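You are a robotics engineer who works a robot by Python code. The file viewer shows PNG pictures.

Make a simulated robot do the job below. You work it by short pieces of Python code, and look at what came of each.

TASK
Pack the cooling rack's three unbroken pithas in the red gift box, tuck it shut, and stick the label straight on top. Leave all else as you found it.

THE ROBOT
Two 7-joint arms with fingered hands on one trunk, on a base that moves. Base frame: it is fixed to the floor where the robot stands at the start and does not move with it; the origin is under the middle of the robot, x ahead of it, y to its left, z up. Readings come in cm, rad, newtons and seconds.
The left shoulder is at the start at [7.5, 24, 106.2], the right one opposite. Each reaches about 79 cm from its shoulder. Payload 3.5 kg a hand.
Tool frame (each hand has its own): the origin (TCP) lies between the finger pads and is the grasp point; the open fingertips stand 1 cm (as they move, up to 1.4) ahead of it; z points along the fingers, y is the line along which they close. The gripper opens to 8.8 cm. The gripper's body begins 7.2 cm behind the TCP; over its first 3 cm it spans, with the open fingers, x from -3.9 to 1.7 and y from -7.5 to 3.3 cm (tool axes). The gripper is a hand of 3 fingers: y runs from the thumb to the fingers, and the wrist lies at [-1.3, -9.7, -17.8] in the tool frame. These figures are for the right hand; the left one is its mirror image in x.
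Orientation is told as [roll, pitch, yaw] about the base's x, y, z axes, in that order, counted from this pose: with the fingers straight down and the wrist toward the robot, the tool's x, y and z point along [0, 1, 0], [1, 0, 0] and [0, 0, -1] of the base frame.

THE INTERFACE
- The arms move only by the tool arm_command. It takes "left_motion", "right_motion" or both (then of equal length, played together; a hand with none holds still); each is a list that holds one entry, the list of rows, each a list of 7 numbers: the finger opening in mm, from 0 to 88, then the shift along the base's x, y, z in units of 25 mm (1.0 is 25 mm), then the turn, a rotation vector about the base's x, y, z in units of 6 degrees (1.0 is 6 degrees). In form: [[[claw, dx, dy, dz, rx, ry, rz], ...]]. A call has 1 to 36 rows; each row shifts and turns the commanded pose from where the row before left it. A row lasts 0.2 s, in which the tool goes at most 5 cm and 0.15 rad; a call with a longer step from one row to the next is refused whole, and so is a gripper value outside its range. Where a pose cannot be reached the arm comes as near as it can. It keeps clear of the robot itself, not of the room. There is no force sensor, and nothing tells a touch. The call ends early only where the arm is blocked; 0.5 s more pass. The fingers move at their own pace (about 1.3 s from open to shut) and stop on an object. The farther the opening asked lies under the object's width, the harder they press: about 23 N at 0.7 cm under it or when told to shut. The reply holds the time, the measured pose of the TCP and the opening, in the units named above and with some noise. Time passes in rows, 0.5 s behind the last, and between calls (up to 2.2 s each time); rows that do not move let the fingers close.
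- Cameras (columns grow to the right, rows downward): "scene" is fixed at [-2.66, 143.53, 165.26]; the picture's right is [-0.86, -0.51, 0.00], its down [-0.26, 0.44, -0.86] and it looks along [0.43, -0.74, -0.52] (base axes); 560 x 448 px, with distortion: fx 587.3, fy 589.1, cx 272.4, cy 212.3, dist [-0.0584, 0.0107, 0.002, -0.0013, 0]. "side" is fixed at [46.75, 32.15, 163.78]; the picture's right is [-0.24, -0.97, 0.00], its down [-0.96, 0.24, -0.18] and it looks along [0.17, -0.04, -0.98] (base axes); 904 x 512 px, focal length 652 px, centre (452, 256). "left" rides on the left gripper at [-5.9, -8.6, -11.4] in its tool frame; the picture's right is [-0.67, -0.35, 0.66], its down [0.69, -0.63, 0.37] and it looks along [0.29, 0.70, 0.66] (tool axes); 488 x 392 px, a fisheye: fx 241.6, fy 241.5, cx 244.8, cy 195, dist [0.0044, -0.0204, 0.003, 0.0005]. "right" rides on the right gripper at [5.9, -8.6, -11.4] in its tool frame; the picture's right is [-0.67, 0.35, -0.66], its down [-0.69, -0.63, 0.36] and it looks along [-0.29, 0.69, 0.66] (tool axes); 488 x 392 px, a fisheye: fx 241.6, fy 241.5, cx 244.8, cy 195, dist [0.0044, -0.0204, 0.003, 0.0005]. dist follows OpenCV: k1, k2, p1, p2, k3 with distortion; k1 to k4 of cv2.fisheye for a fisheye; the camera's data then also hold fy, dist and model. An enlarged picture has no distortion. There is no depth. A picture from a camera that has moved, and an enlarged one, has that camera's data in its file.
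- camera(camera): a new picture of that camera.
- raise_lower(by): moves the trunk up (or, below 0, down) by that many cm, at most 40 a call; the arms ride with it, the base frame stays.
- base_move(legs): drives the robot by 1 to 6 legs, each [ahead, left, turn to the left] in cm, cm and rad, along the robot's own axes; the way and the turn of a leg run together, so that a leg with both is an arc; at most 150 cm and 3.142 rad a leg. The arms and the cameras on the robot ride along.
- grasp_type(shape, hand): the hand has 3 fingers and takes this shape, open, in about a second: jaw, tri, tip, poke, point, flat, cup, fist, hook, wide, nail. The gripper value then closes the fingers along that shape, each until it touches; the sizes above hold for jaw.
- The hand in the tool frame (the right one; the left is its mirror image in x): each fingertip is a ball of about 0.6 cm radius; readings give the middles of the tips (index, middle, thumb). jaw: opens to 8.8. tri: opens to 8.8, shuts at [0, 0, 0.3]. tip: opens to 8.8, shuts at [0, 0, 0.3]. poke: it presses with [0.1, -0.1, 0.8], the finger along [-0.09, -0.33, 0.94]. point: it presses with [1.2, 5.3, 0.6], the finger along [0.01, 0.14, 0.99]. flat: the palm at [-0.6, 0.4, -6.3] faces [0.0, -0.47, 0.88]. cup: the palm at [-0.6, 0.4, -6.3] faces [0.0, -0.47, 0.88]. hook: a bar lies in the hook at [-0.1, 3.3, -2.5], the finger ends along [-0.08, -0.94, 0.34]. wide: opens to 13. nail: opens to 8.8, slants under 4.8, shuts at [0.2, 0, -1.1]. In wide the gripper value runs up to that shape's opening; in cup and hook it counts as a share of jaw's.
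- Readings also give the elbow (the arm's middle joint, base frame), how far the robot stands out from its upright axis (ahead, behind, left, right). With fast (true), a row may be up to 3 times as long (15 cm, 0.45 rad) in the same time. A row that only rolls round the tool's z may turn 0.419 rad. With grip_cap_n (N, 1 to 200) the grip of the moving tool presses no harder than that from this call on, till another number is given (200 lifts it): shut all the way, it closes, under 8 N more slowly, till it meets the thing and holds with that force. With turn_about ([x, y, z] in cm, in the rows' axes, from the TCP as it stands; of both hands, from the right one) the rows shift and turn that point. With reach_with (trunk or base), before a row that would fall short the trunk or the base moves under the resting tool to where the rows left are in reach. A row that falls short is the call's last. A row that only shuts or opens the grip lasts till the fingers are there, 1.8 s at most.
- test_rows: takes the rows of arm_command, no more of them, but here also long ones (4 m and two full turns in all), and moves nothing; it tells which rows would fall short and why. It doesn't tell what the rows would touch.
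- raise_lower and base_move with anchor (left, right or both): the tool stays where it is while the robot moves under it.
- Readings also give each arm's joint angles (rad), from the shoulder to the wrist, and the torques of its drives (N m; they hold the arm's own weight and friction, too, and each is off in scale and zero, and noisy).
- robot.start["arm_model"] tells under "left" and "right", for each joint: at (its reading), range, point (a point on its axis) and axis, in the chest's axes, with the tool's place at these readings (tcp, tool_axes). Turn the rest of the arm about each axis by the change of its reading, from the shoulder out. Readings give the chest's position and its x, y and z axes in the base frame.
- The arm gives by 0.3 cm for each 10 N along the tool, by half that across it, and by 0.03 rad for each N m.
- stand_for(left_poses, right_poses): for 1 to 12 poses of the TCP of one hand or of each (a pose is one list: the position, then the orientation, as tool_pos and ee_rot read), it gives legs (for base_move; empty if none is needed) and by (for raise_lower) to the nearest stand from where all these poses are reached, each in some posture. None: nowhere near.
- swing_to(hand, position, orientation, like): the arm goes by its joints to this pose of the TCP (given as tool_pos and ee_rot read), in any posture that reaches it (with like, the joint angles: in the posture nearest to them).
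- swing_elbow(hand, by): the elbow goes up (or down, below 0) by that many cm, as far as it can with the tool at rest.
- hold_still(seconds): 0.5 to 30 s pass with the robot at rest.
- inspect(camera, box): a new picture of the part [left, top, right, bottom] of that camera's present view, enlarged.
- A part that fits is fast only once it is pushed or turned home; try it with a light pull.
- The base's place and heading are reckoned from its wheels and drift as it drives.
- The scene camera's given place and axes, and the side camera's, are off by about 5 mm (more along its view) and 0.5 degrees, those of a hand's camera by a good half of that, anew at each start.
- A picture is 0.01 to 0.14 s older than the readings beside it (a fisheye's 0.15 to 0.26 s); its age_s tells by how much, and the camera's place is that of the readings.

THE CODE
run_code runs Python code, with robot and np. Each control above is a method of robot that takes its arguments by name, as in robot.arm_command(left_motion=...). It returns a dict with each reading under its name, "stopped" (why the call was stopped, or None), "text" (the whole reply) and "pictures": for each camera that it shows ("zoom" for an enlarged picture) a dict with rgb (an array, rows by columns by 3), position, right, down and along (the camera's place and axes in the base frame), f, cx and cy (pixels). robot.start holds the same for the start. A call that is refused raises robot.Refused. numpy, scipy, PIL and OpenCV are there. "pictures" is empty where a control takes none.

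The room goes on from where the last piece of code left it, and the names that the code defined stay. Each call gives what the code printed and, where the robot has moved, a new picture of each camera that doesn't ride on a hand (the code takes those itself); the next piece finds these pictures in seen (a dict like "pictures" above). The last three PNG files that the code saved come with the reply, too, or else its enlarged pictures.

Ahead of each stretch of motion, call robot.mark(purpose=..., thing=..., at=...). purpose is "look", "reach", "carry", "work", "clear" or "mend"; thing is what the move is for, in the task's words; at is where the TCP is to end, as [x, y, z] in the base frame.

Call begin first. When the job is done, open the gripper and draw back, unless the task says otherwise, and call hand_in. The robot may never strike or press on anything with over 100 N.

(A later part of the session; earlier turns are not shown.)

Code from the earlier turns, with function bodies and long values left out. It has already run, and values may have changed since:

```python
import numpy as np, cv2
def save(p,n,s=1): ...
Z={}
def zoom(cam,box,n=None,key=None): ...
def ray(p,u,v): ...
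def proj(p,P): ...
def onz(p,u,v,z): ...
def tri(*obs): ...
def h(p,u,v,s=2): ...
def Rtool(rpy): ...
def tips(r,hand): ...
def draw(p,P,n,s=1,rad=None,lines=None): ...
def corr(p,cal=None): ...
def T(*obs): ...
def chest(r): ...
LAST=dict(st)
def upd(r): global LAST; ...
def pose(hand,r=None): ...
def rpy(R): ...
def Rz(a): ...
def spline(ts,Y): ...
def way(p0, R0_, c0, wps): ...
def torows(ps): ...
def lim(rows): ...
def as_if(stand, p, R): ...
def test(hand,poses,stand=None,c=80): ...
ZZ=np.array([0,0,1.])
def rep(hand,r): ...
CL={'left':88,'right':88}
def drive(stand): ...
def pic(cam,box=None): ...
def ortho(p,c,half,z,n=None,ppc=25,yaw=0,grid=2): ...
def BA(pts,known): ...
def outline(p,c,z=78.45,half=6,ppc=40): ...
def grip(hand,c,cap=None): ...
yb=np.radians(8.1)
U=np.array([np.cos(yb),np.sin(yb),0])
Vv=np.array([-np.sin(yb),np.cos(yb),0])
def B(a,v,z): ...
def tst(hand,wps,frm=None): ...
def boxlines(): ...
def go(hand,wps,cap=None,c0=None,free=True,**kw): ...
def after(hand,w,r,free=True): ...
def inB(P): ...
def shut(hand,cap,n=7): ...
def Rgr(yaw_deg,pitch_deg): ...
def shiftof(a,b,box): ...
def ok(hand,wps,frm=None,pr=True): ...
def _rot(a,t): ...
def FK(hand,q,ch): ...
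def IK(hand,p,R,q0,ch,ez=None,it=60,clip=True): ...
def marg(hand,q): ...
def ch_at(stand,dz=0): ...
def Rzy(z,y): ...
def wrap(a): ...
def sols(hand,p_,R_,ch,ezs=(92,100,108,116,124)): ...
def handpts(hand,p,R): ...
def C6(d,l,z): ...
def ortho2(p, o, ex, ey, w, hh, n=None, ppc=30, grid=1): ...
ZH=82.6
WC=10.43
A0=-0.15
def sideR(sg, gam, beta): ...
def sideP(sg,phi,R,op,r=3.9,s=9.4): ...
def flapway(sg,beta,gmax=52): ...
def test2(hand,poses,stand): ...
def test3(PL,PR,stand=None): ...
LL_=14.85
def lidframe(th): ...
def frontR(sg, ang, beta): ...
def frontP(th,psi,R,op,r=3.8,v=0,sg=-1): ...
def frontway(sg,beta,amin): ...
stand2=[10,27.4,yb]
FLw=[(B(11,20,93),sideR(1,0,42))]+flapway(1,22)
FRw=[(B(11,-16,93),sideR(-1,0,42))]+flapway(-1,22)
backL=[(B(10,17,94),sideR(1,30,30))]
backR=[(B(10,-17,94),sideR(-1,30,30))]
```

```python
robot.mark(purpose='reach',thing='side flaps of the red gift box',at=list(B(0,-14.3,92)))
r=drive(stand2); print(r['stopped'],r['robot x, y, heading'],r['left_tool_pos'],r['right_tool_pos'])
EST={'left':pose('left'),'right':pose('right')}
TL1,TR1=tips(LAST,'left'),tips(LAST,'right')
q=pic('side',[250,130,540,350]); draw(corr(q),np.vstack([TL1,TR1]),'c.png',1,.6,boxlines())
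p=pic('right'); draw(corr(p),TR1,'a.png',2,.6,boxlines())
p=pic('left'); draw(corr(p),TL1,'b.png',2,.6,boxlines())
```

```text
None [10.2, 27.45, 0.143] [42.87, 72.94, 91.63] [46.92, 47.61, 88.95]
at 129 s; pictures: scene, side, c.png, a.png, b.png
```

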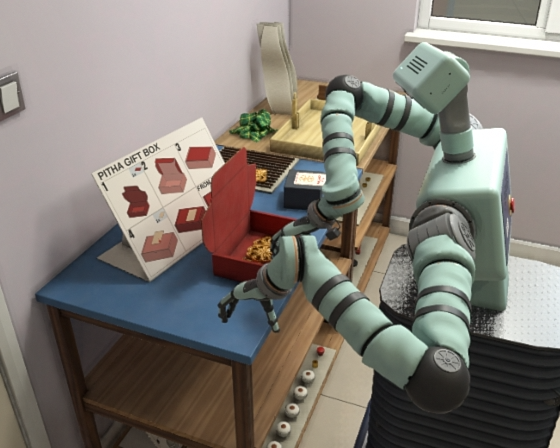

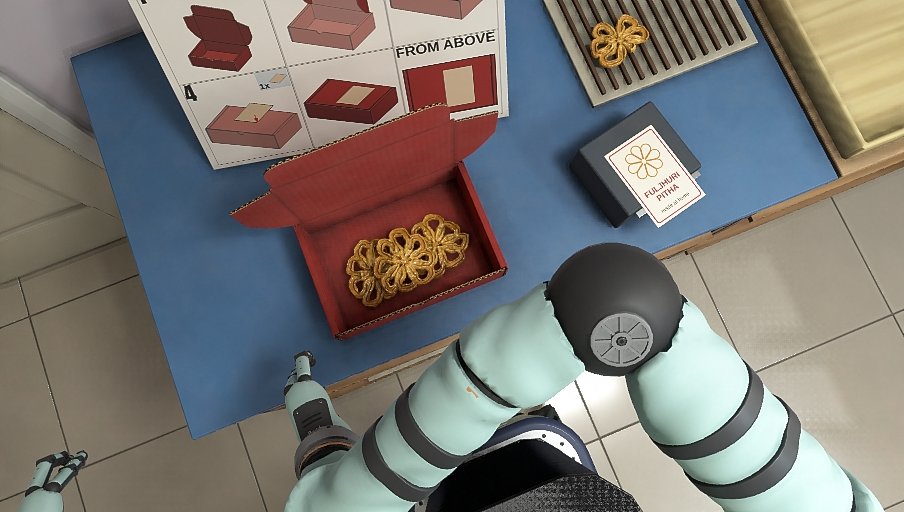

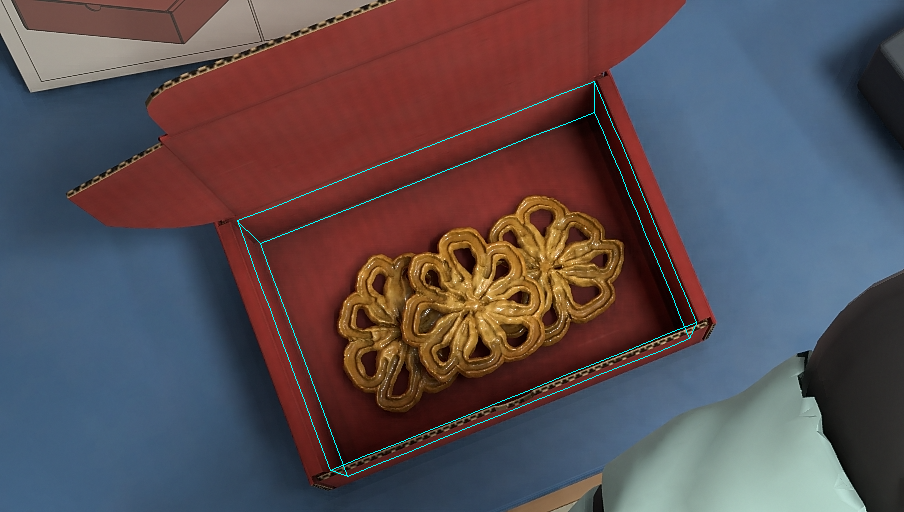

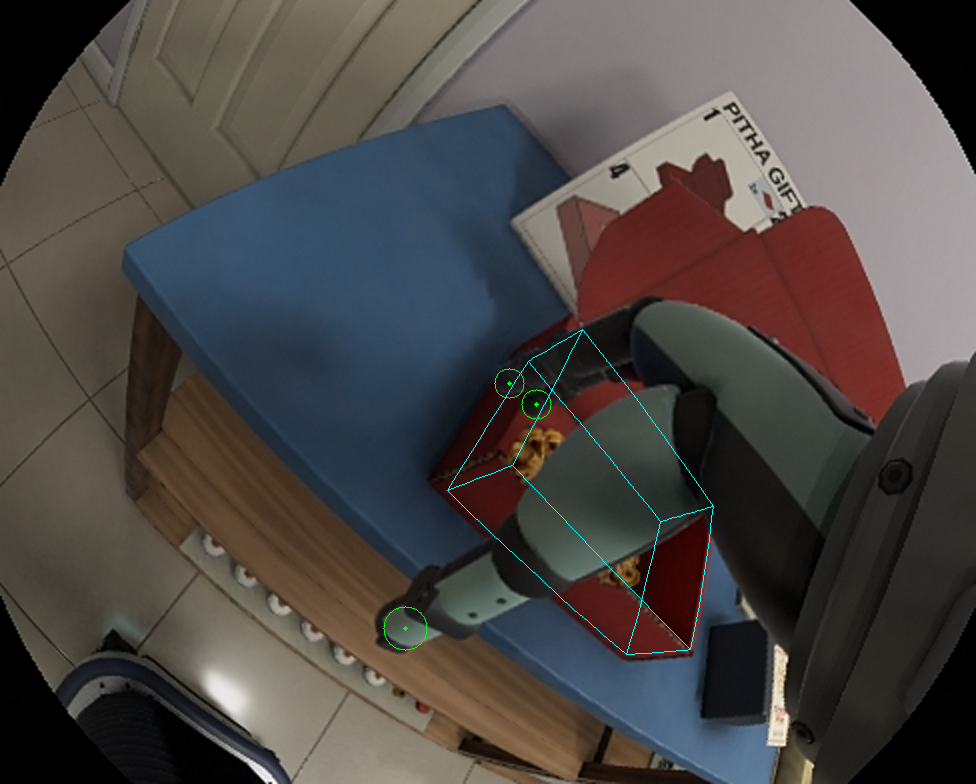

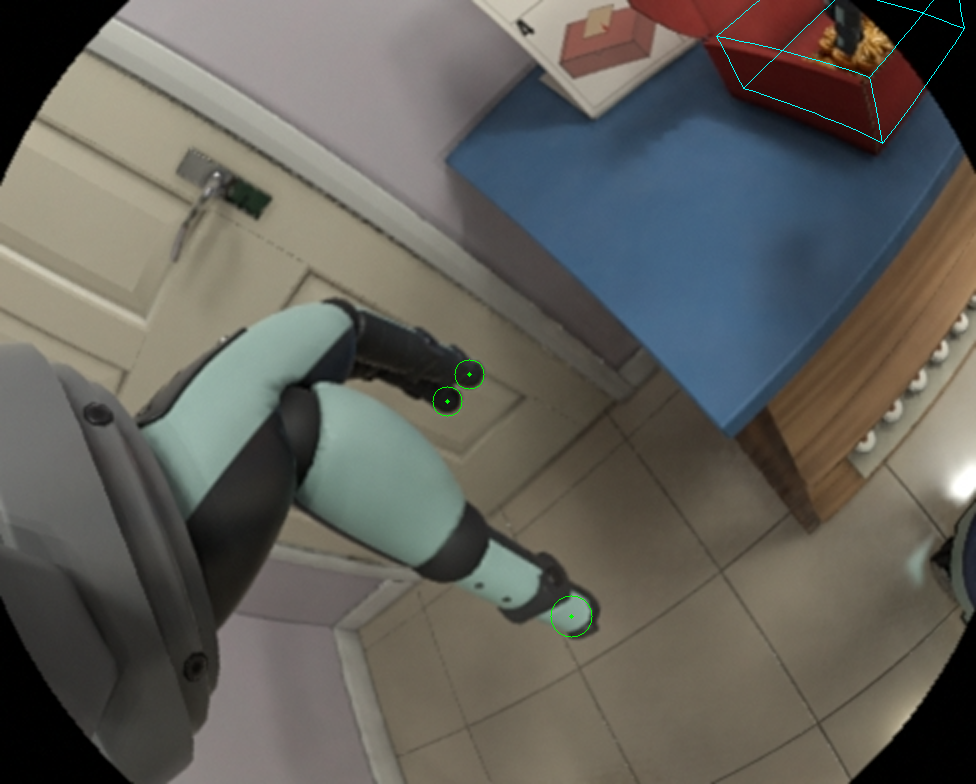

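```python
def rows2(WL,WR,cl=None):
    cl=cl or CL
    a=torows(way(*EST['left'],cl['left'],WL)); b=torows(way(*EST['right'],cl['right'],WR)); assert len(a)==len(b),(len(a),len(b)); return a,b
def ok2(WL,WR):
    a,b=rows2(WL,WR); t=robot.test_rows(left_motion=[a],right_motion=[b])['text'].split('\n')
    print(lim(a),lim(b),' || '.join(x[:170] for x in t if 'fingertips' not in x)); return t[0].startswith('every')
def go2(WL,WR,cap=None,free=True,cl=None):
    a,b=rows2(WL,WR,cl)
    for x in(a,b): n,s1,s2=lim(x); assert n<=36 and s1<5 and s2<.15,(n,s1,s2)
    kw={'grip_cap_n':cap} if cap else {}
    r=upd(robot.arm_command(left_motion=[a],right_motion=[b],**kw)); after('left',WL[-1],r,free); after('right',WR[-1],r,free); return r
BE=22
preL=(B(A0,19.3,93.4),sideR(1,5,BE),45); preR=(B(A0,-19.3,93.4),sideR(-1,5,BE),45)
WL=[(B(15,32,93),sideR(1,2,65),70,7),(B(6,24,94),sideR(1,4,38),50,6),(*preL,6)]
WR=[(B(16,-5,93),sideR(-1,0,68),70,7),(B(8,-19,94),sideR(-1,4,40),50,6),(*preR,6)]
fl=[(*w,2) for w in flapway(1,BE)[1:]]; fr=[(*w,2) for w in flapway(-1,BE)[1:]]
ok2(WL,WR); ok2(WL+fl,WR+fr)
for hd,W in(('left',WL),('right',WR)):
    ps=way(*EST[hd],80,W); hp=np.array([handpts(hd,a[0],a[1]) for a in ps]); print(hd,'min z',hp[...,2].min()); print(np.array([np.r_[inB(a[0]),inB(x[0])] for a,x in zip(ps,hp)])[9::2])
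```

```text
(19, np.float64(2.19), np.float64(0.086)) (19, np.float64(4.02), np.float64(0.09)) every row is in reach
(33, np.float64(2.65), np.float64(0.24)) (33, np.float64(4.02), np.float64(0.24)) every row is in reach
left min z 90.72440090093303
[[12.06 29.24 93.42  6.45 29.   92.67]
 [ 8.84 26.39 93.82  3.22 26.1  93.17]
 [ 6.   24.   94.    0.36 23.68 93.45]
 [ 3.32 21.91 93.84 -2.32 21.57 93.38]
 [ 0.9  20.08 93.56 -4.75 19.74 93.18]
 [-0.15 19.3  93.4  -5.8  18.96 93.06]]
right min z 88.0444022509318
[[ 13.59 -10.79  93.49   7.98 -10.47  92.72]
 [ 10.89 -16.31  93.85   5.26 -16.02  93.18]
 [  8.   -19.    94.     2.37 -18.7   93.42]
 [  4.58 -19.26  93.84  -1.06 -18.94  93.37]
 [  1.31 -19.32  93.56  -4.34 -18.98  93.18]
 [ -0.15 -19.3   93.4   -5.8  -18.96  93.06]]
at 129 s; pictures: scene, side
```

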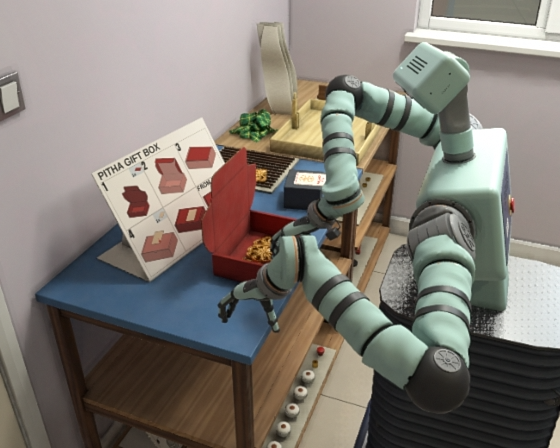

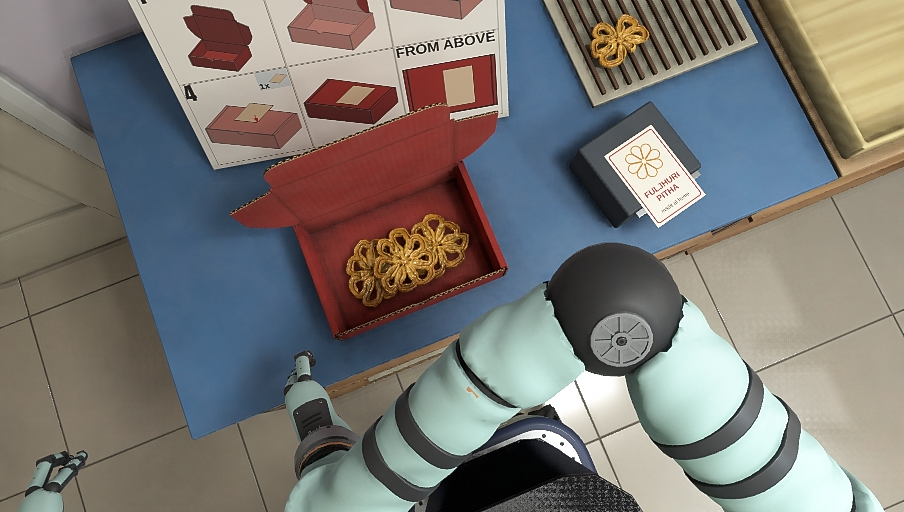

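```python
r=go2(WL,WR); print(r['left_fingertips'],r['right_fingertips'],r['left_elbow'],r['right_elbow'])
TT=np.vstack([tips(LAST,'left'),tips(LAST,'right')])
q=pic('side',[170,60,590,350]); draw(corr(q),TT,'c.png',1,.6,boxlines())
def lidlines(th=90.5,phiL=0,phiR=0,psi=0):
    es,no=lidframe(th); o=B(0,0,ZH); Ls=[]
    c=[o+WC*Vv,o-WC*Vv,o-WC*Vv+LL_*es,o+WC*Vv+LL_*es]; Ls+=[(c[i],c[(i+1)%4]) for i in range(4)]
    for sg,ph in((1,phiL),(-1,phiR)):
        e=sg*Vv*np.cos(np.radians(ph))-no*np.sin(np.radians(ph))
        ol=[o+sg*WC*Vv+w*e+s*es for w,s in((0,0),(1.5,.4),(2.5,1.3),(3.5,2.6),(4.5,4.5),(5.37,6.4),(5.37,12.3),(0,14.2))]; Ls+=list(zip(ol[:-1],ol[1:]))
    e,_=lidframe(th-psi); ol=[o+LL_*es+v*Vv+r_*e for v,r_ in((9.95,0),(9.95,3.7),(9.3,5.1),(8,5.65),(-8,5.65),(-9.3,5.1),(-9.95,3.7),(-9.95,0))]; Ls+=list(zip(ol[:-1],ol[1:]))
    return Ls
p=pic('right'); draw(corr(p),TT[3:],'b.png',2,.6,lidlines())
p=pic('left'); draw(corr(p),TT[:3],'a.png',2,.6,lidlines())
```

```text
left stopped None pos [68.62 55.22 93.53] err [ 0.03 -0.05  0.13] roterr [-0.19  0.25 -0.15] w 4.47 q [ 0.77  1.09 -0.38  1.73  1.84 -0.66  1.01]
right stopped None pos [74.05 17.05 93.38] err [ 0.02 -0.   -0.02] roterr [ 0.14 -0.22  0.05] w 4.6 q [ 1.07  1.35 -0.93  1.74 -0.95  0.26 -2.71]
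[[-0.51, 2.76, 0.3], [0.89, 2.85, 0.26], [0.04, -2.88, 0.32]] [[0.48, 2.85, 0.37], [-0.8, 2.91, 0.31], [-0.03, -2.89, 0.29]] [27.81, 77.95, 94.64] [42.76, -18.3, 103.62]
at 134 s; pictures: scene, side, c.png, b.png, a.png
```

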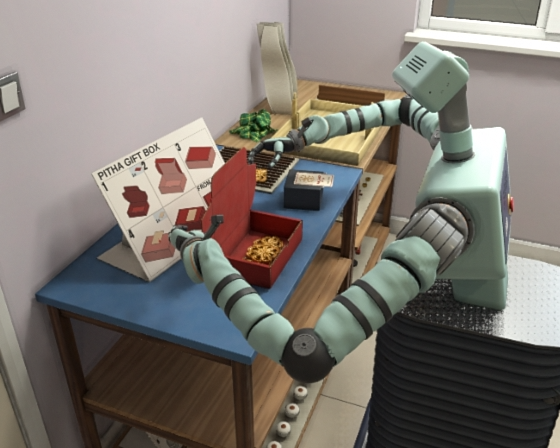

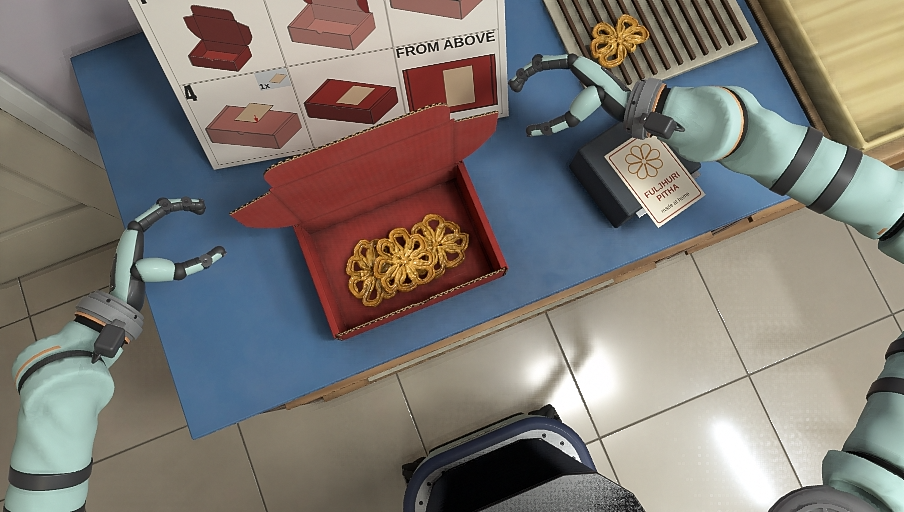

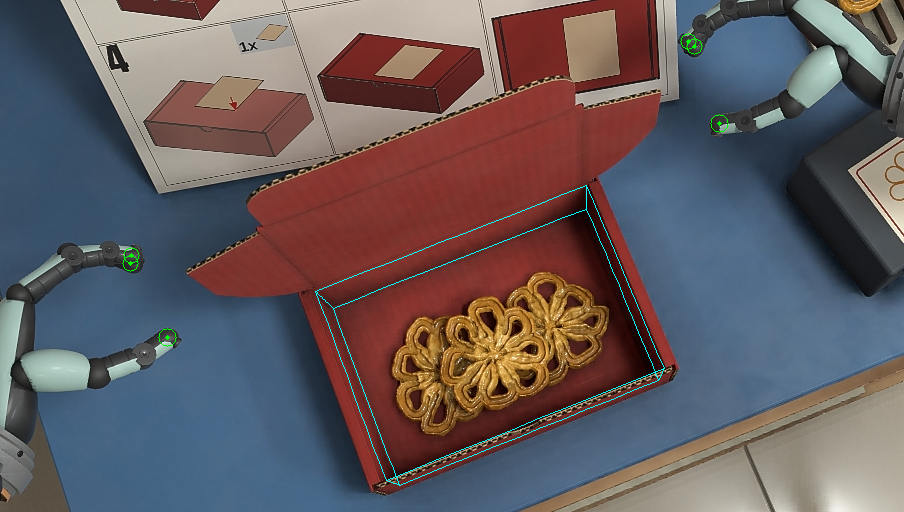

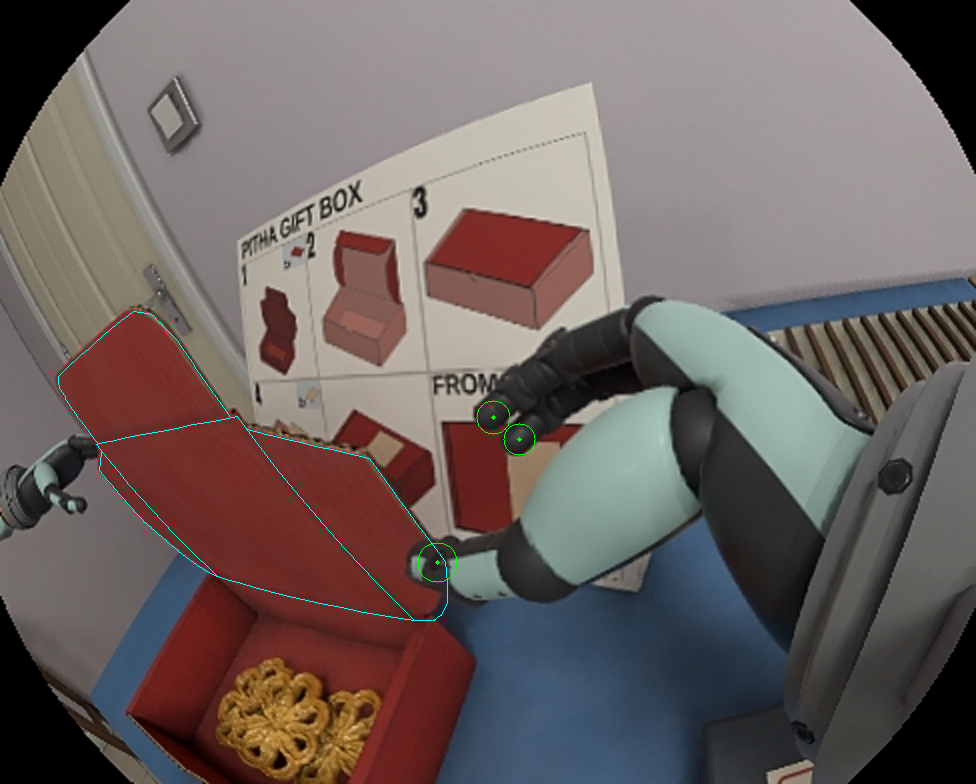

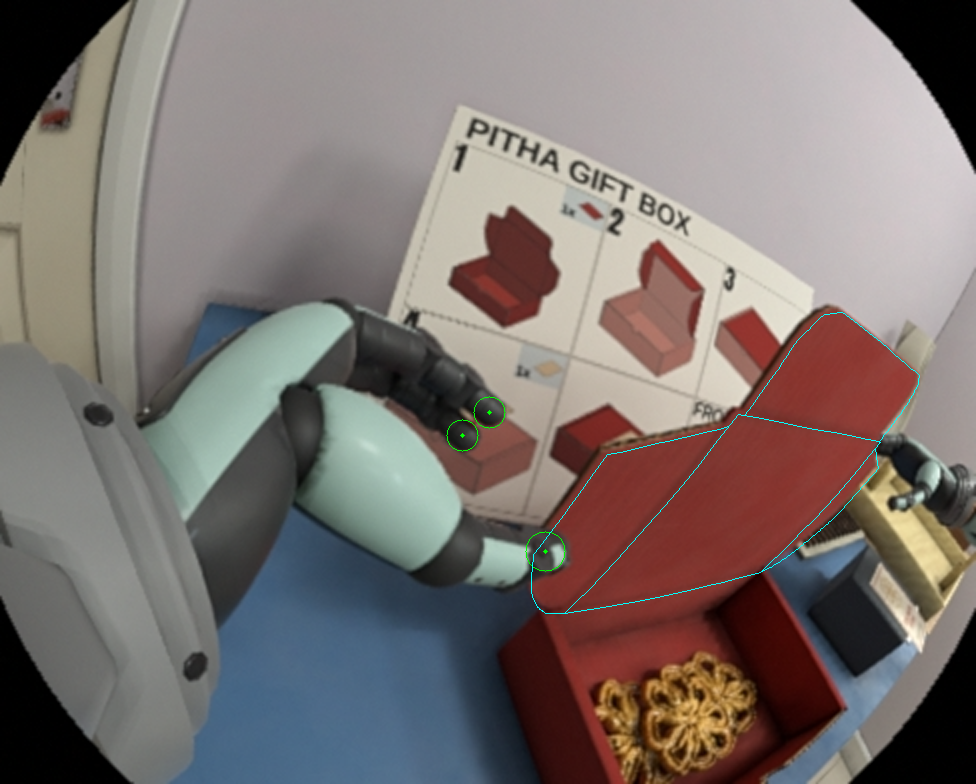

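```python
A0=-0.22
def sw(sg,phi,gam,op,n,c=None,**k):
    R=sideR(sg,gam,BE); return (sideP(sg,phi,R,op,**k),R,op if c is None else c,n)
WL=[sw(1,0,5,0,5,c=20)]; WR=[sw(-1,0,5,0,5,c=20)]
fold=[(10,18,0,3),(30,36,0,4),(55,48,0,4),(80,52,0,4),(100,52,25,4),(115,52,32,4)]
assert ok2(WL+[sw(1,*f) for f in fold],WR+[sw(-1,*f) for f in fold])
r=go2(WL,WR,cap=10)
z=[[[0,0,0,0,0,0,0]]*6]
r=upd(robot.arm_command(left_motion=z,right_motion=z)); CL['left']=CL['right']=0
print(r['left_fingertips'],r['right_fingertips'],r['left_width'],r['right_width'])
def look(th=90.5,pl=0,pr=0,psi=0,box=[170,60,590,350]):
    TT=np.vstack([tips(LAST,'left'),tips(LAST,'right')]); Ls=lidlines(th,pl,pr,psi)+boxlines()[:4]
    global ql,pR,pL
    ql=pic('side',box); draw(corr(ql),TT,'c.png',1,.6,Ls)
    pR=pic('right'); draw(corr(pR),TT[3:],'b.png',2,.6,Ls)
    pL=pic('left'); draw(corr(pL),TT[:3],'a.png',2,.6,Ls)
look()
```

```text
(28, np.float64(1.43), np.float64(0.093)) (28, np.float64(1.45), np.float64(0.093)) every row is in reach
left stopped None pos [69.2  50.38 92.56] err [-0.12 -0.14  0.25] roterr [-0.19  0.25 -0.15] w 2.26 q [ 0.83  1.03 -0.48  1.77  1.59 -0.6   1.21]
right stopped None pos [73.39 21.68 92.29] err [-0.01 -0.14 -0.02] roterr [ 0.19 -0.16  0.05] w 2.13 q [ 1.32  1.32 -1.27  1.79 -1.02  0.04 -2.45]
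[[-0.43, 0.41, 0.28], [0.9, 0.56, 0.36], [-0.05, -0.71, 0.24]] [[0.54, 0.39, 0.42], [-0.9, 0.5, 0.32], [0.02, -0.63, 0.19]] 0.02 0.0
at 137 s; pictures: scene, side, c.png, b.png, a.png
```

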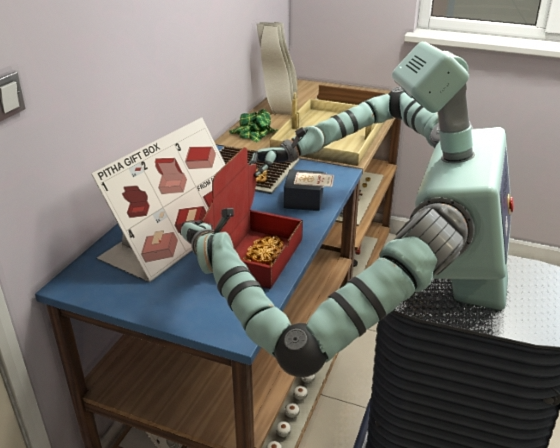

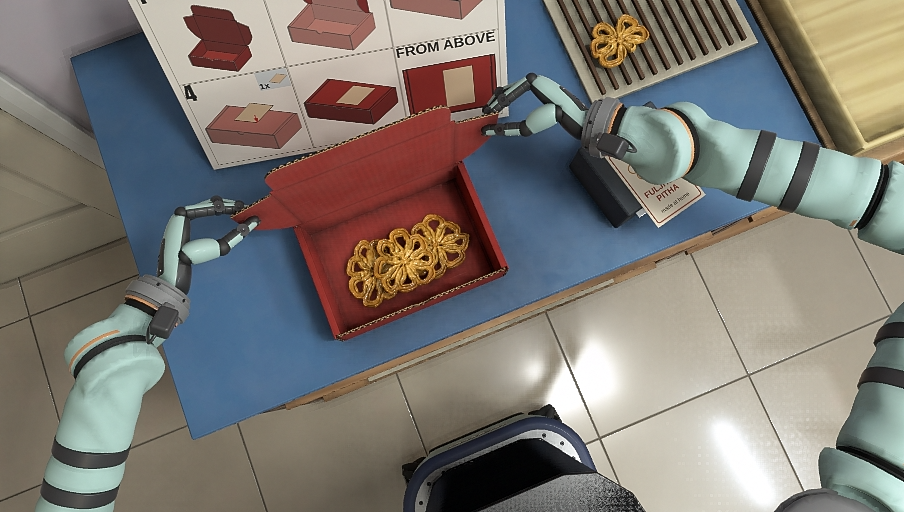

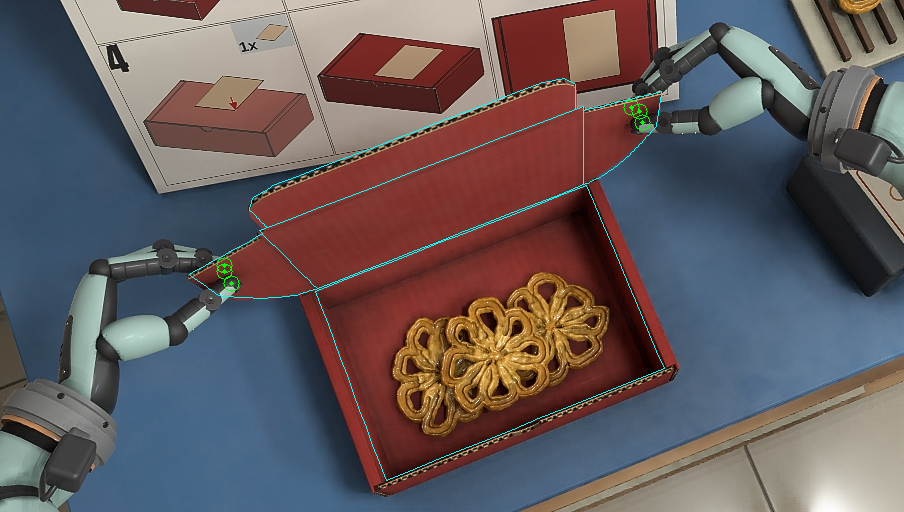

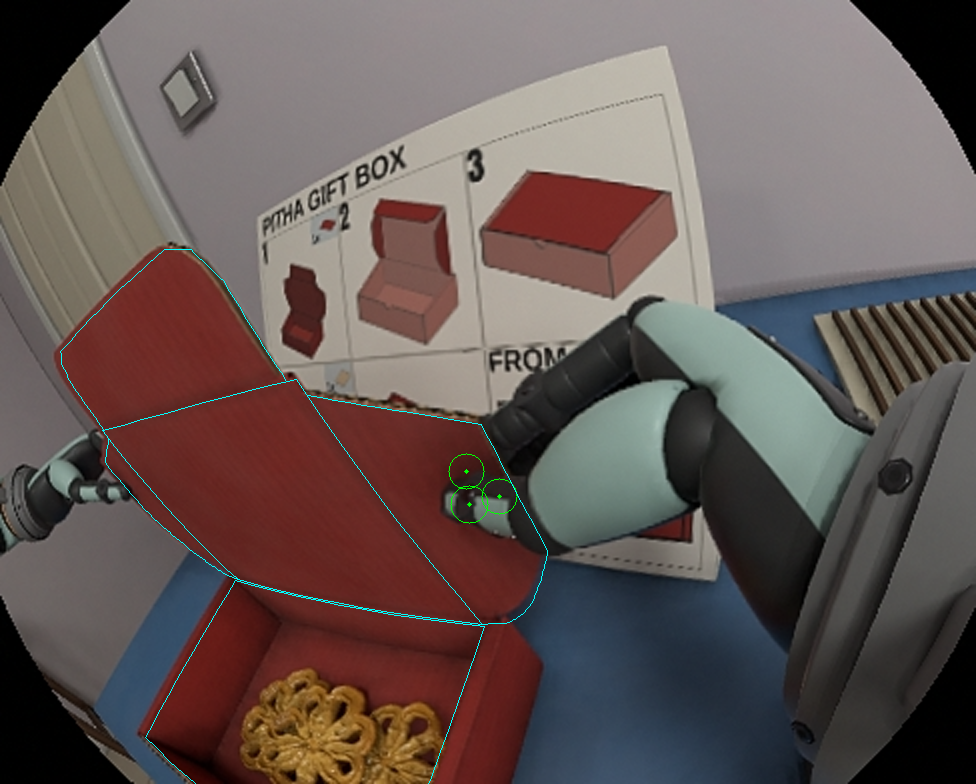

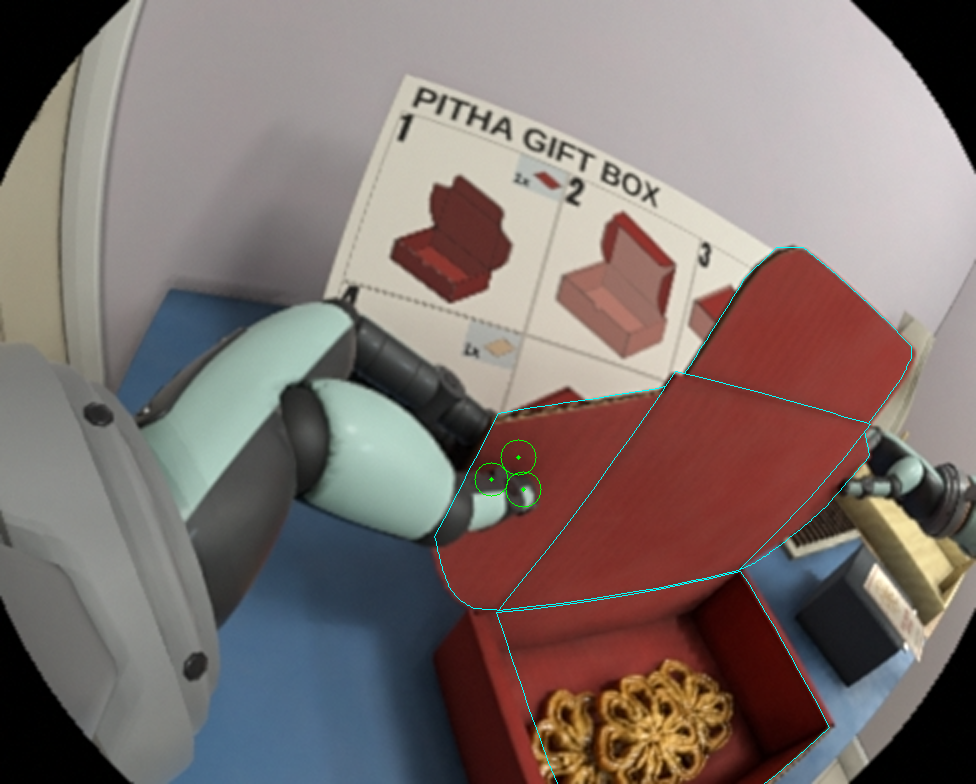

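```python
robot.mark(purpose='work',thing='fold the side flaps of the red gift box',at=list(sw(-1,110,52,30,1)[0]))
f1=[(10,17,0,3),(30,35,0,4),(55,48,0,5)]
WL=[sw(1,*f) for f in f1]; WR=[sw(-1,*f) for f in f1]
assert ok2(WL,WR)
r=go2(WL,WR,free=False); print(r['left_fingertips'],r['right_fingertips'])
look(90.5,55,55)
```

```text
(12, np.float64(0.46), np.float64(0.087)) (12, np.float64(0.46), np.float64(0.087)) every row is in reach
left stopped None pos [66.12 48.66 92.52] err [-0.04  0.23  0.21] roterr [ 0.28 -0.2   0.68] w 0.02 q [ 0.62  0.46 -0.34  2.23  0.33 -1.55  2.44]
right stopped None pos [69.72 22.81 92.36] err [-0.07 -0.13  0.05] roterr [-0.26  0.21 -0.21] w 0.0 q [ 1.88  1.12 -1.92  2.26  0.54 -1.58 -2.4 ]
[[-0.37, 0.52, 0.39], [1.02, 0.64, 0.24], [-0.06, -0.55, 0.15]] [[1.08, 0.34, 0.37], [-0.9, 0.5, 0.32], [0.29, -0.72, 0.31]]
at 140 s; pictures: scene, side, c.png, b.png, a.png
```

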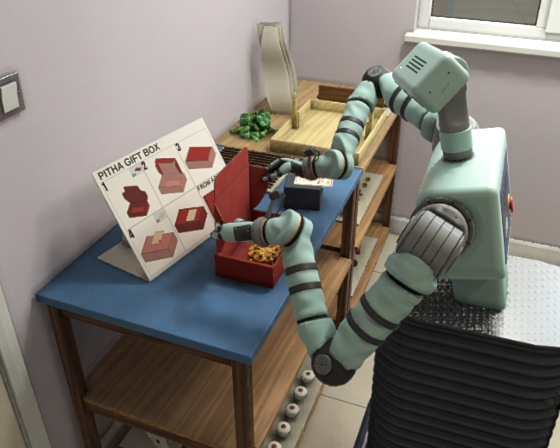

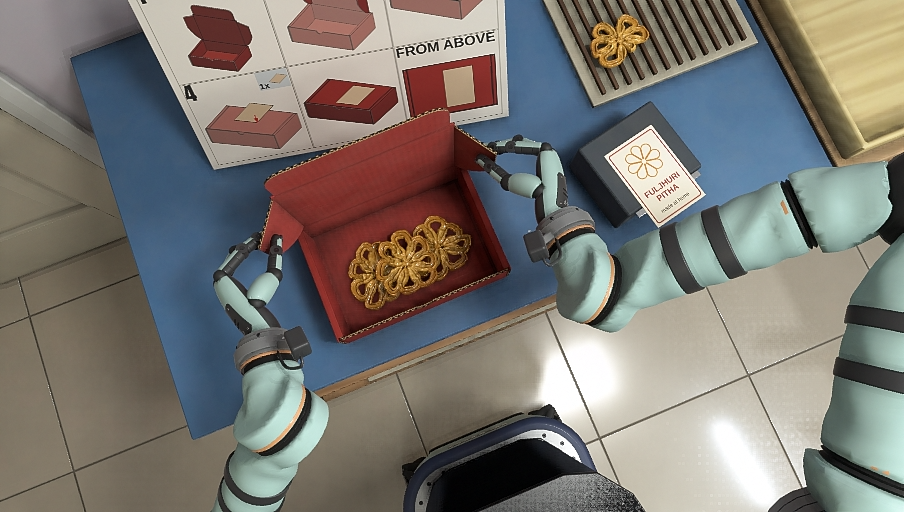

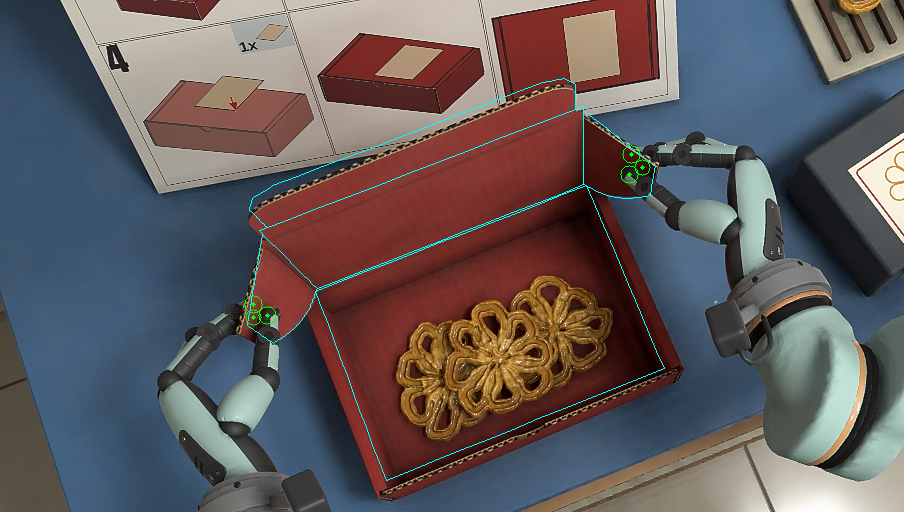

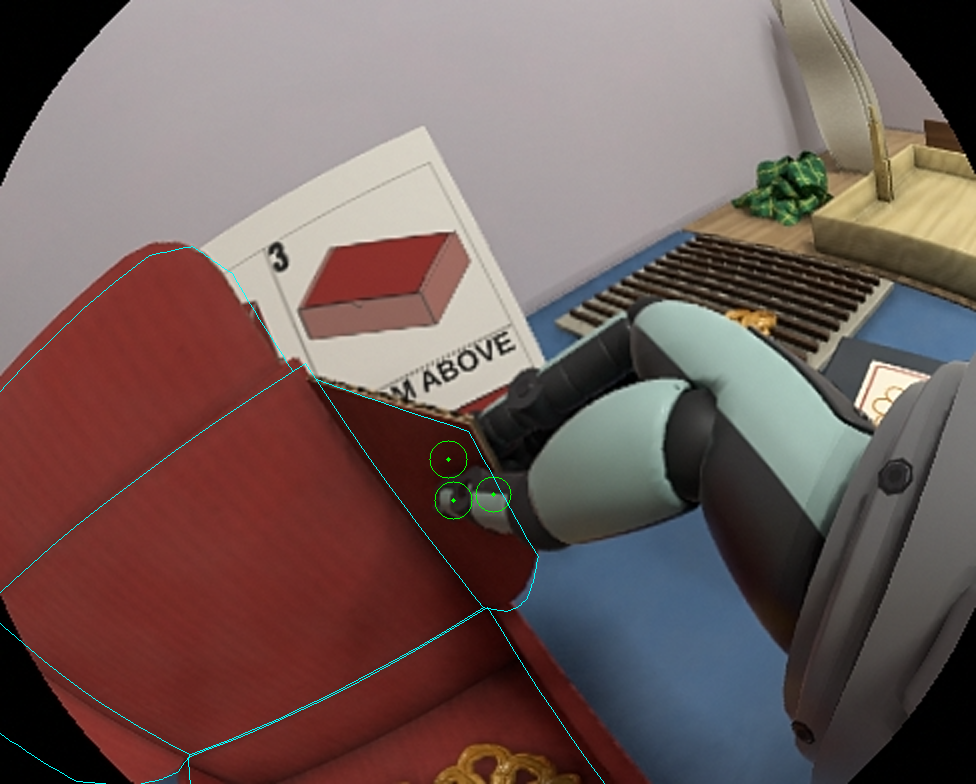

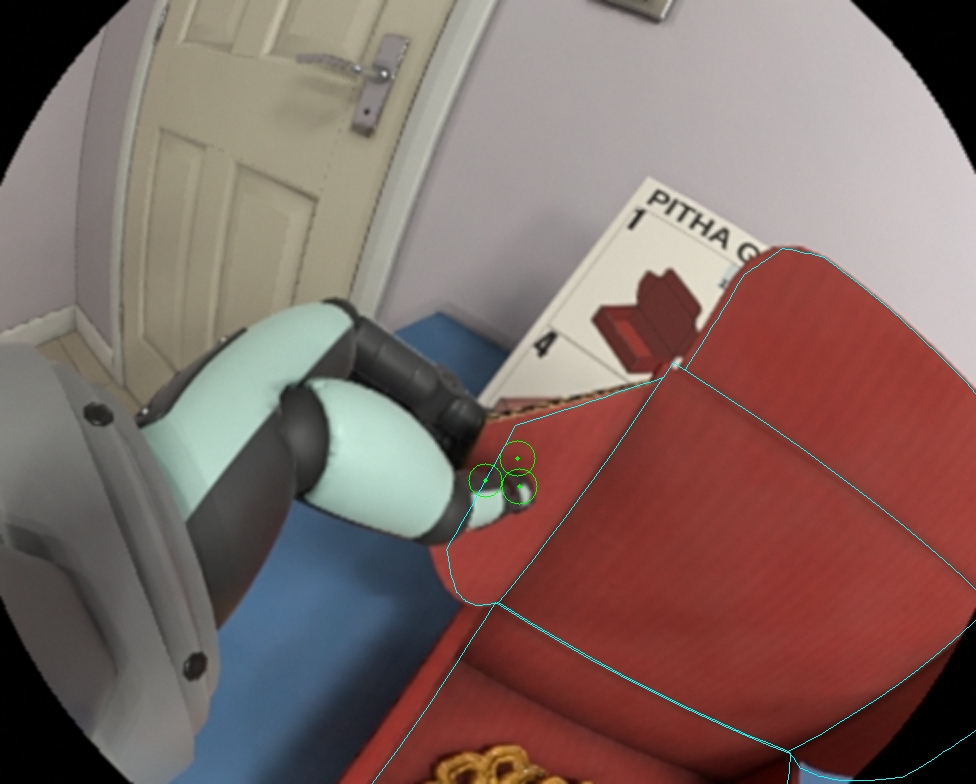

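```python
def outer():
    c=[B(a,v,z) for z in(82.62,76.42) for a,v in((-.1,11.55),(-.1,-11.55),(15.1,-11.55),(15.1,11.55))]
    return [(c[i],c[(i+1)%4]) for i in range(4)]+[(c[4],c[7]),(c[7],c[6]),(c[0],c[4]),(c[3],c[7]),(c[2],c[6])]
q=pic('scene',[190,140,320,300]); draw(corr(q),tips(LAST,'left'),'a.png',2,.6,outer())
draw(corr(Z['scene_box']),tips(LAST,'left'),'b.png',2,.6,outer())
```

```text
at 140 s; pictures: a.png, b.png
```

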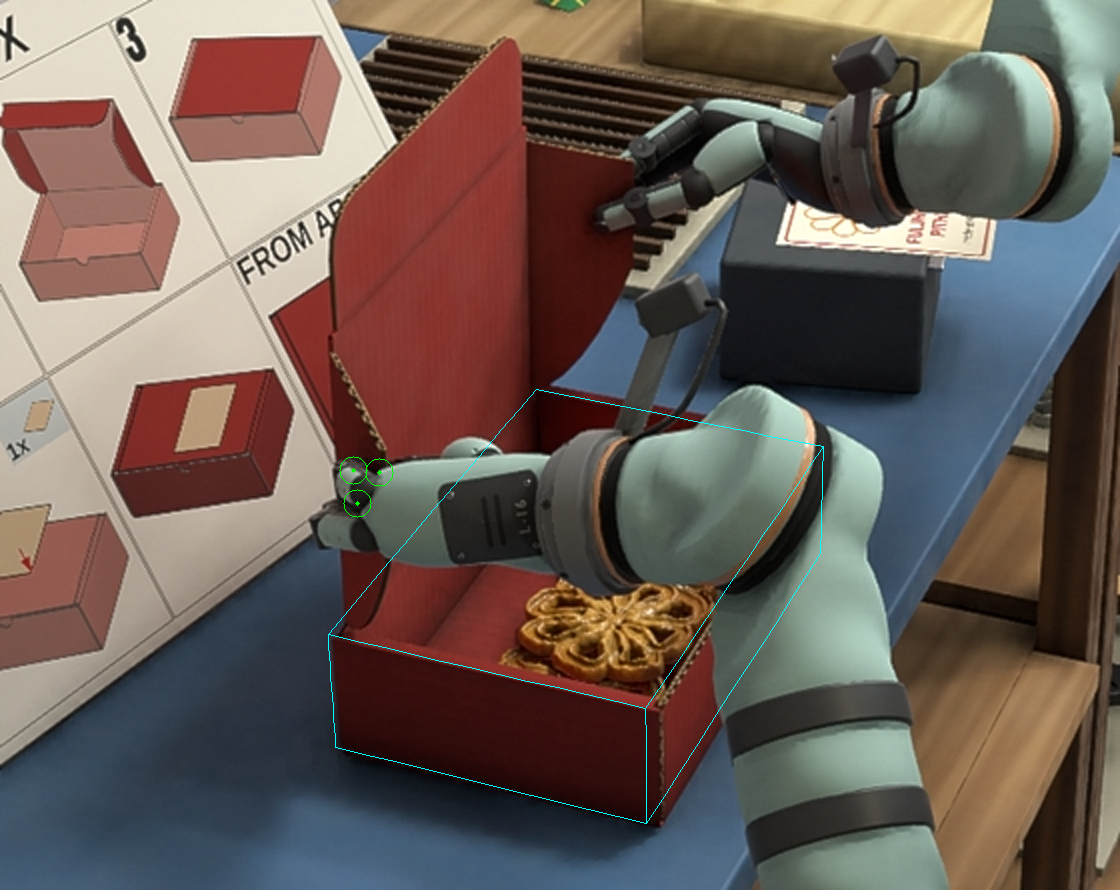

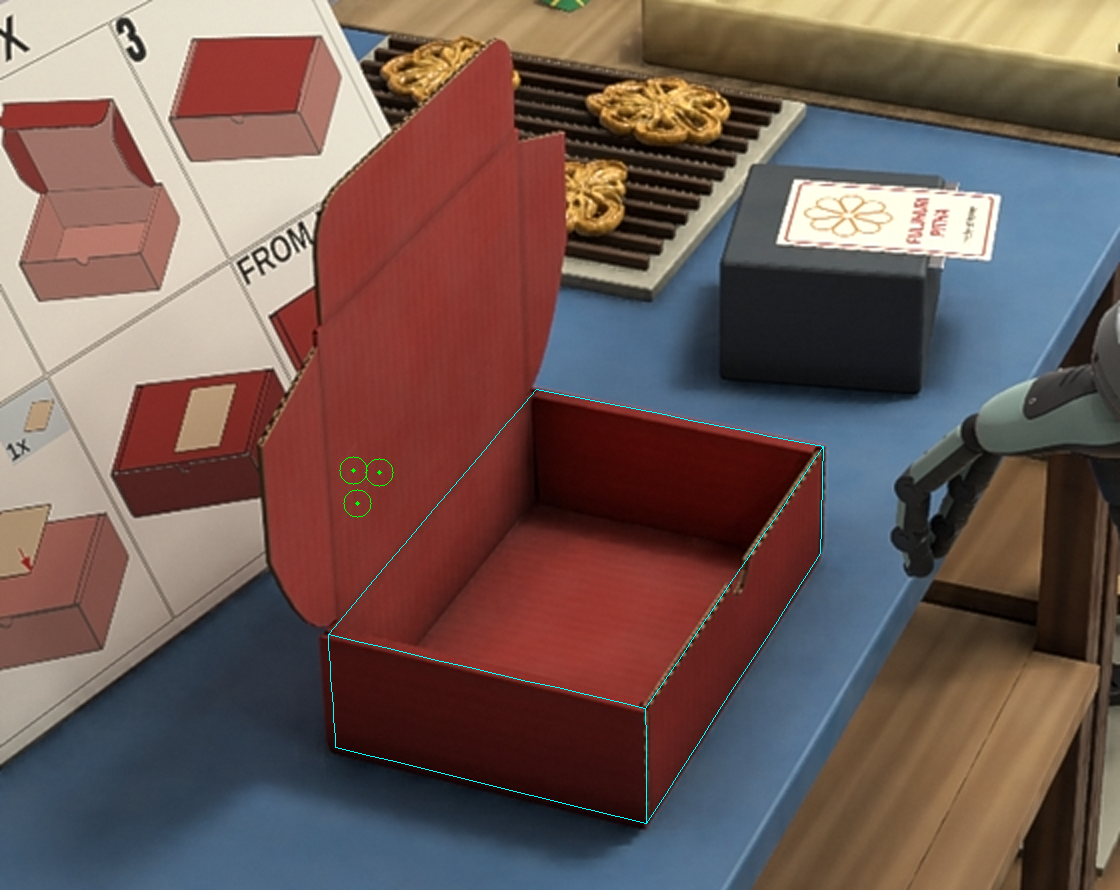

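```python
A0=-0.15; ZH_=ZH; ZH=82.5
f2=[(78,52,0,5),(92,52,14,3),(113,52,32,5)]
WL=[sw(1,*f) for f in f2]; WR=[sw(-1,*f) for f in f2]
assert ok2(WL,WR)
r=go2(WL,WR,free=False); print(r['left_fingertips'],r['right_fingertips'])
look(90.5,113,113)
```

```text
(13, np.float64(0.59), np.float64(0.021)) (13, np.float64(0.59), np.float64(0.021)) every row is in reach
left stopped None pos [64.75 43.45 92.31] err [-0.1   0.13  0.1 ] roterr [-0.01 -0.14  0.4 ] w 3.56 q [ 0.64  0.27 -0.47  2.23  0.14 -1.73  2.51]
right stopped None pos [67.17 27.59 92.22] err [0.07 0.11 0.01] roterr [-0.32  0.07 -0.22] w 3.13 q [ 1.84  0.92 -1.8   2.25  0.82 -1.95 -2.24]
[[-0.5, 2.6, 0.27], [0.91, 2.27, 0.34], [-0.02, -2.26, 0.21]] [[0.49, 2.38, 0.38], [-0.91, 2.26, 0.35], [-0.03, -2.18, 0.32]]
at 144 s; pictures: scene, side, c.png, b.png, a.png
```

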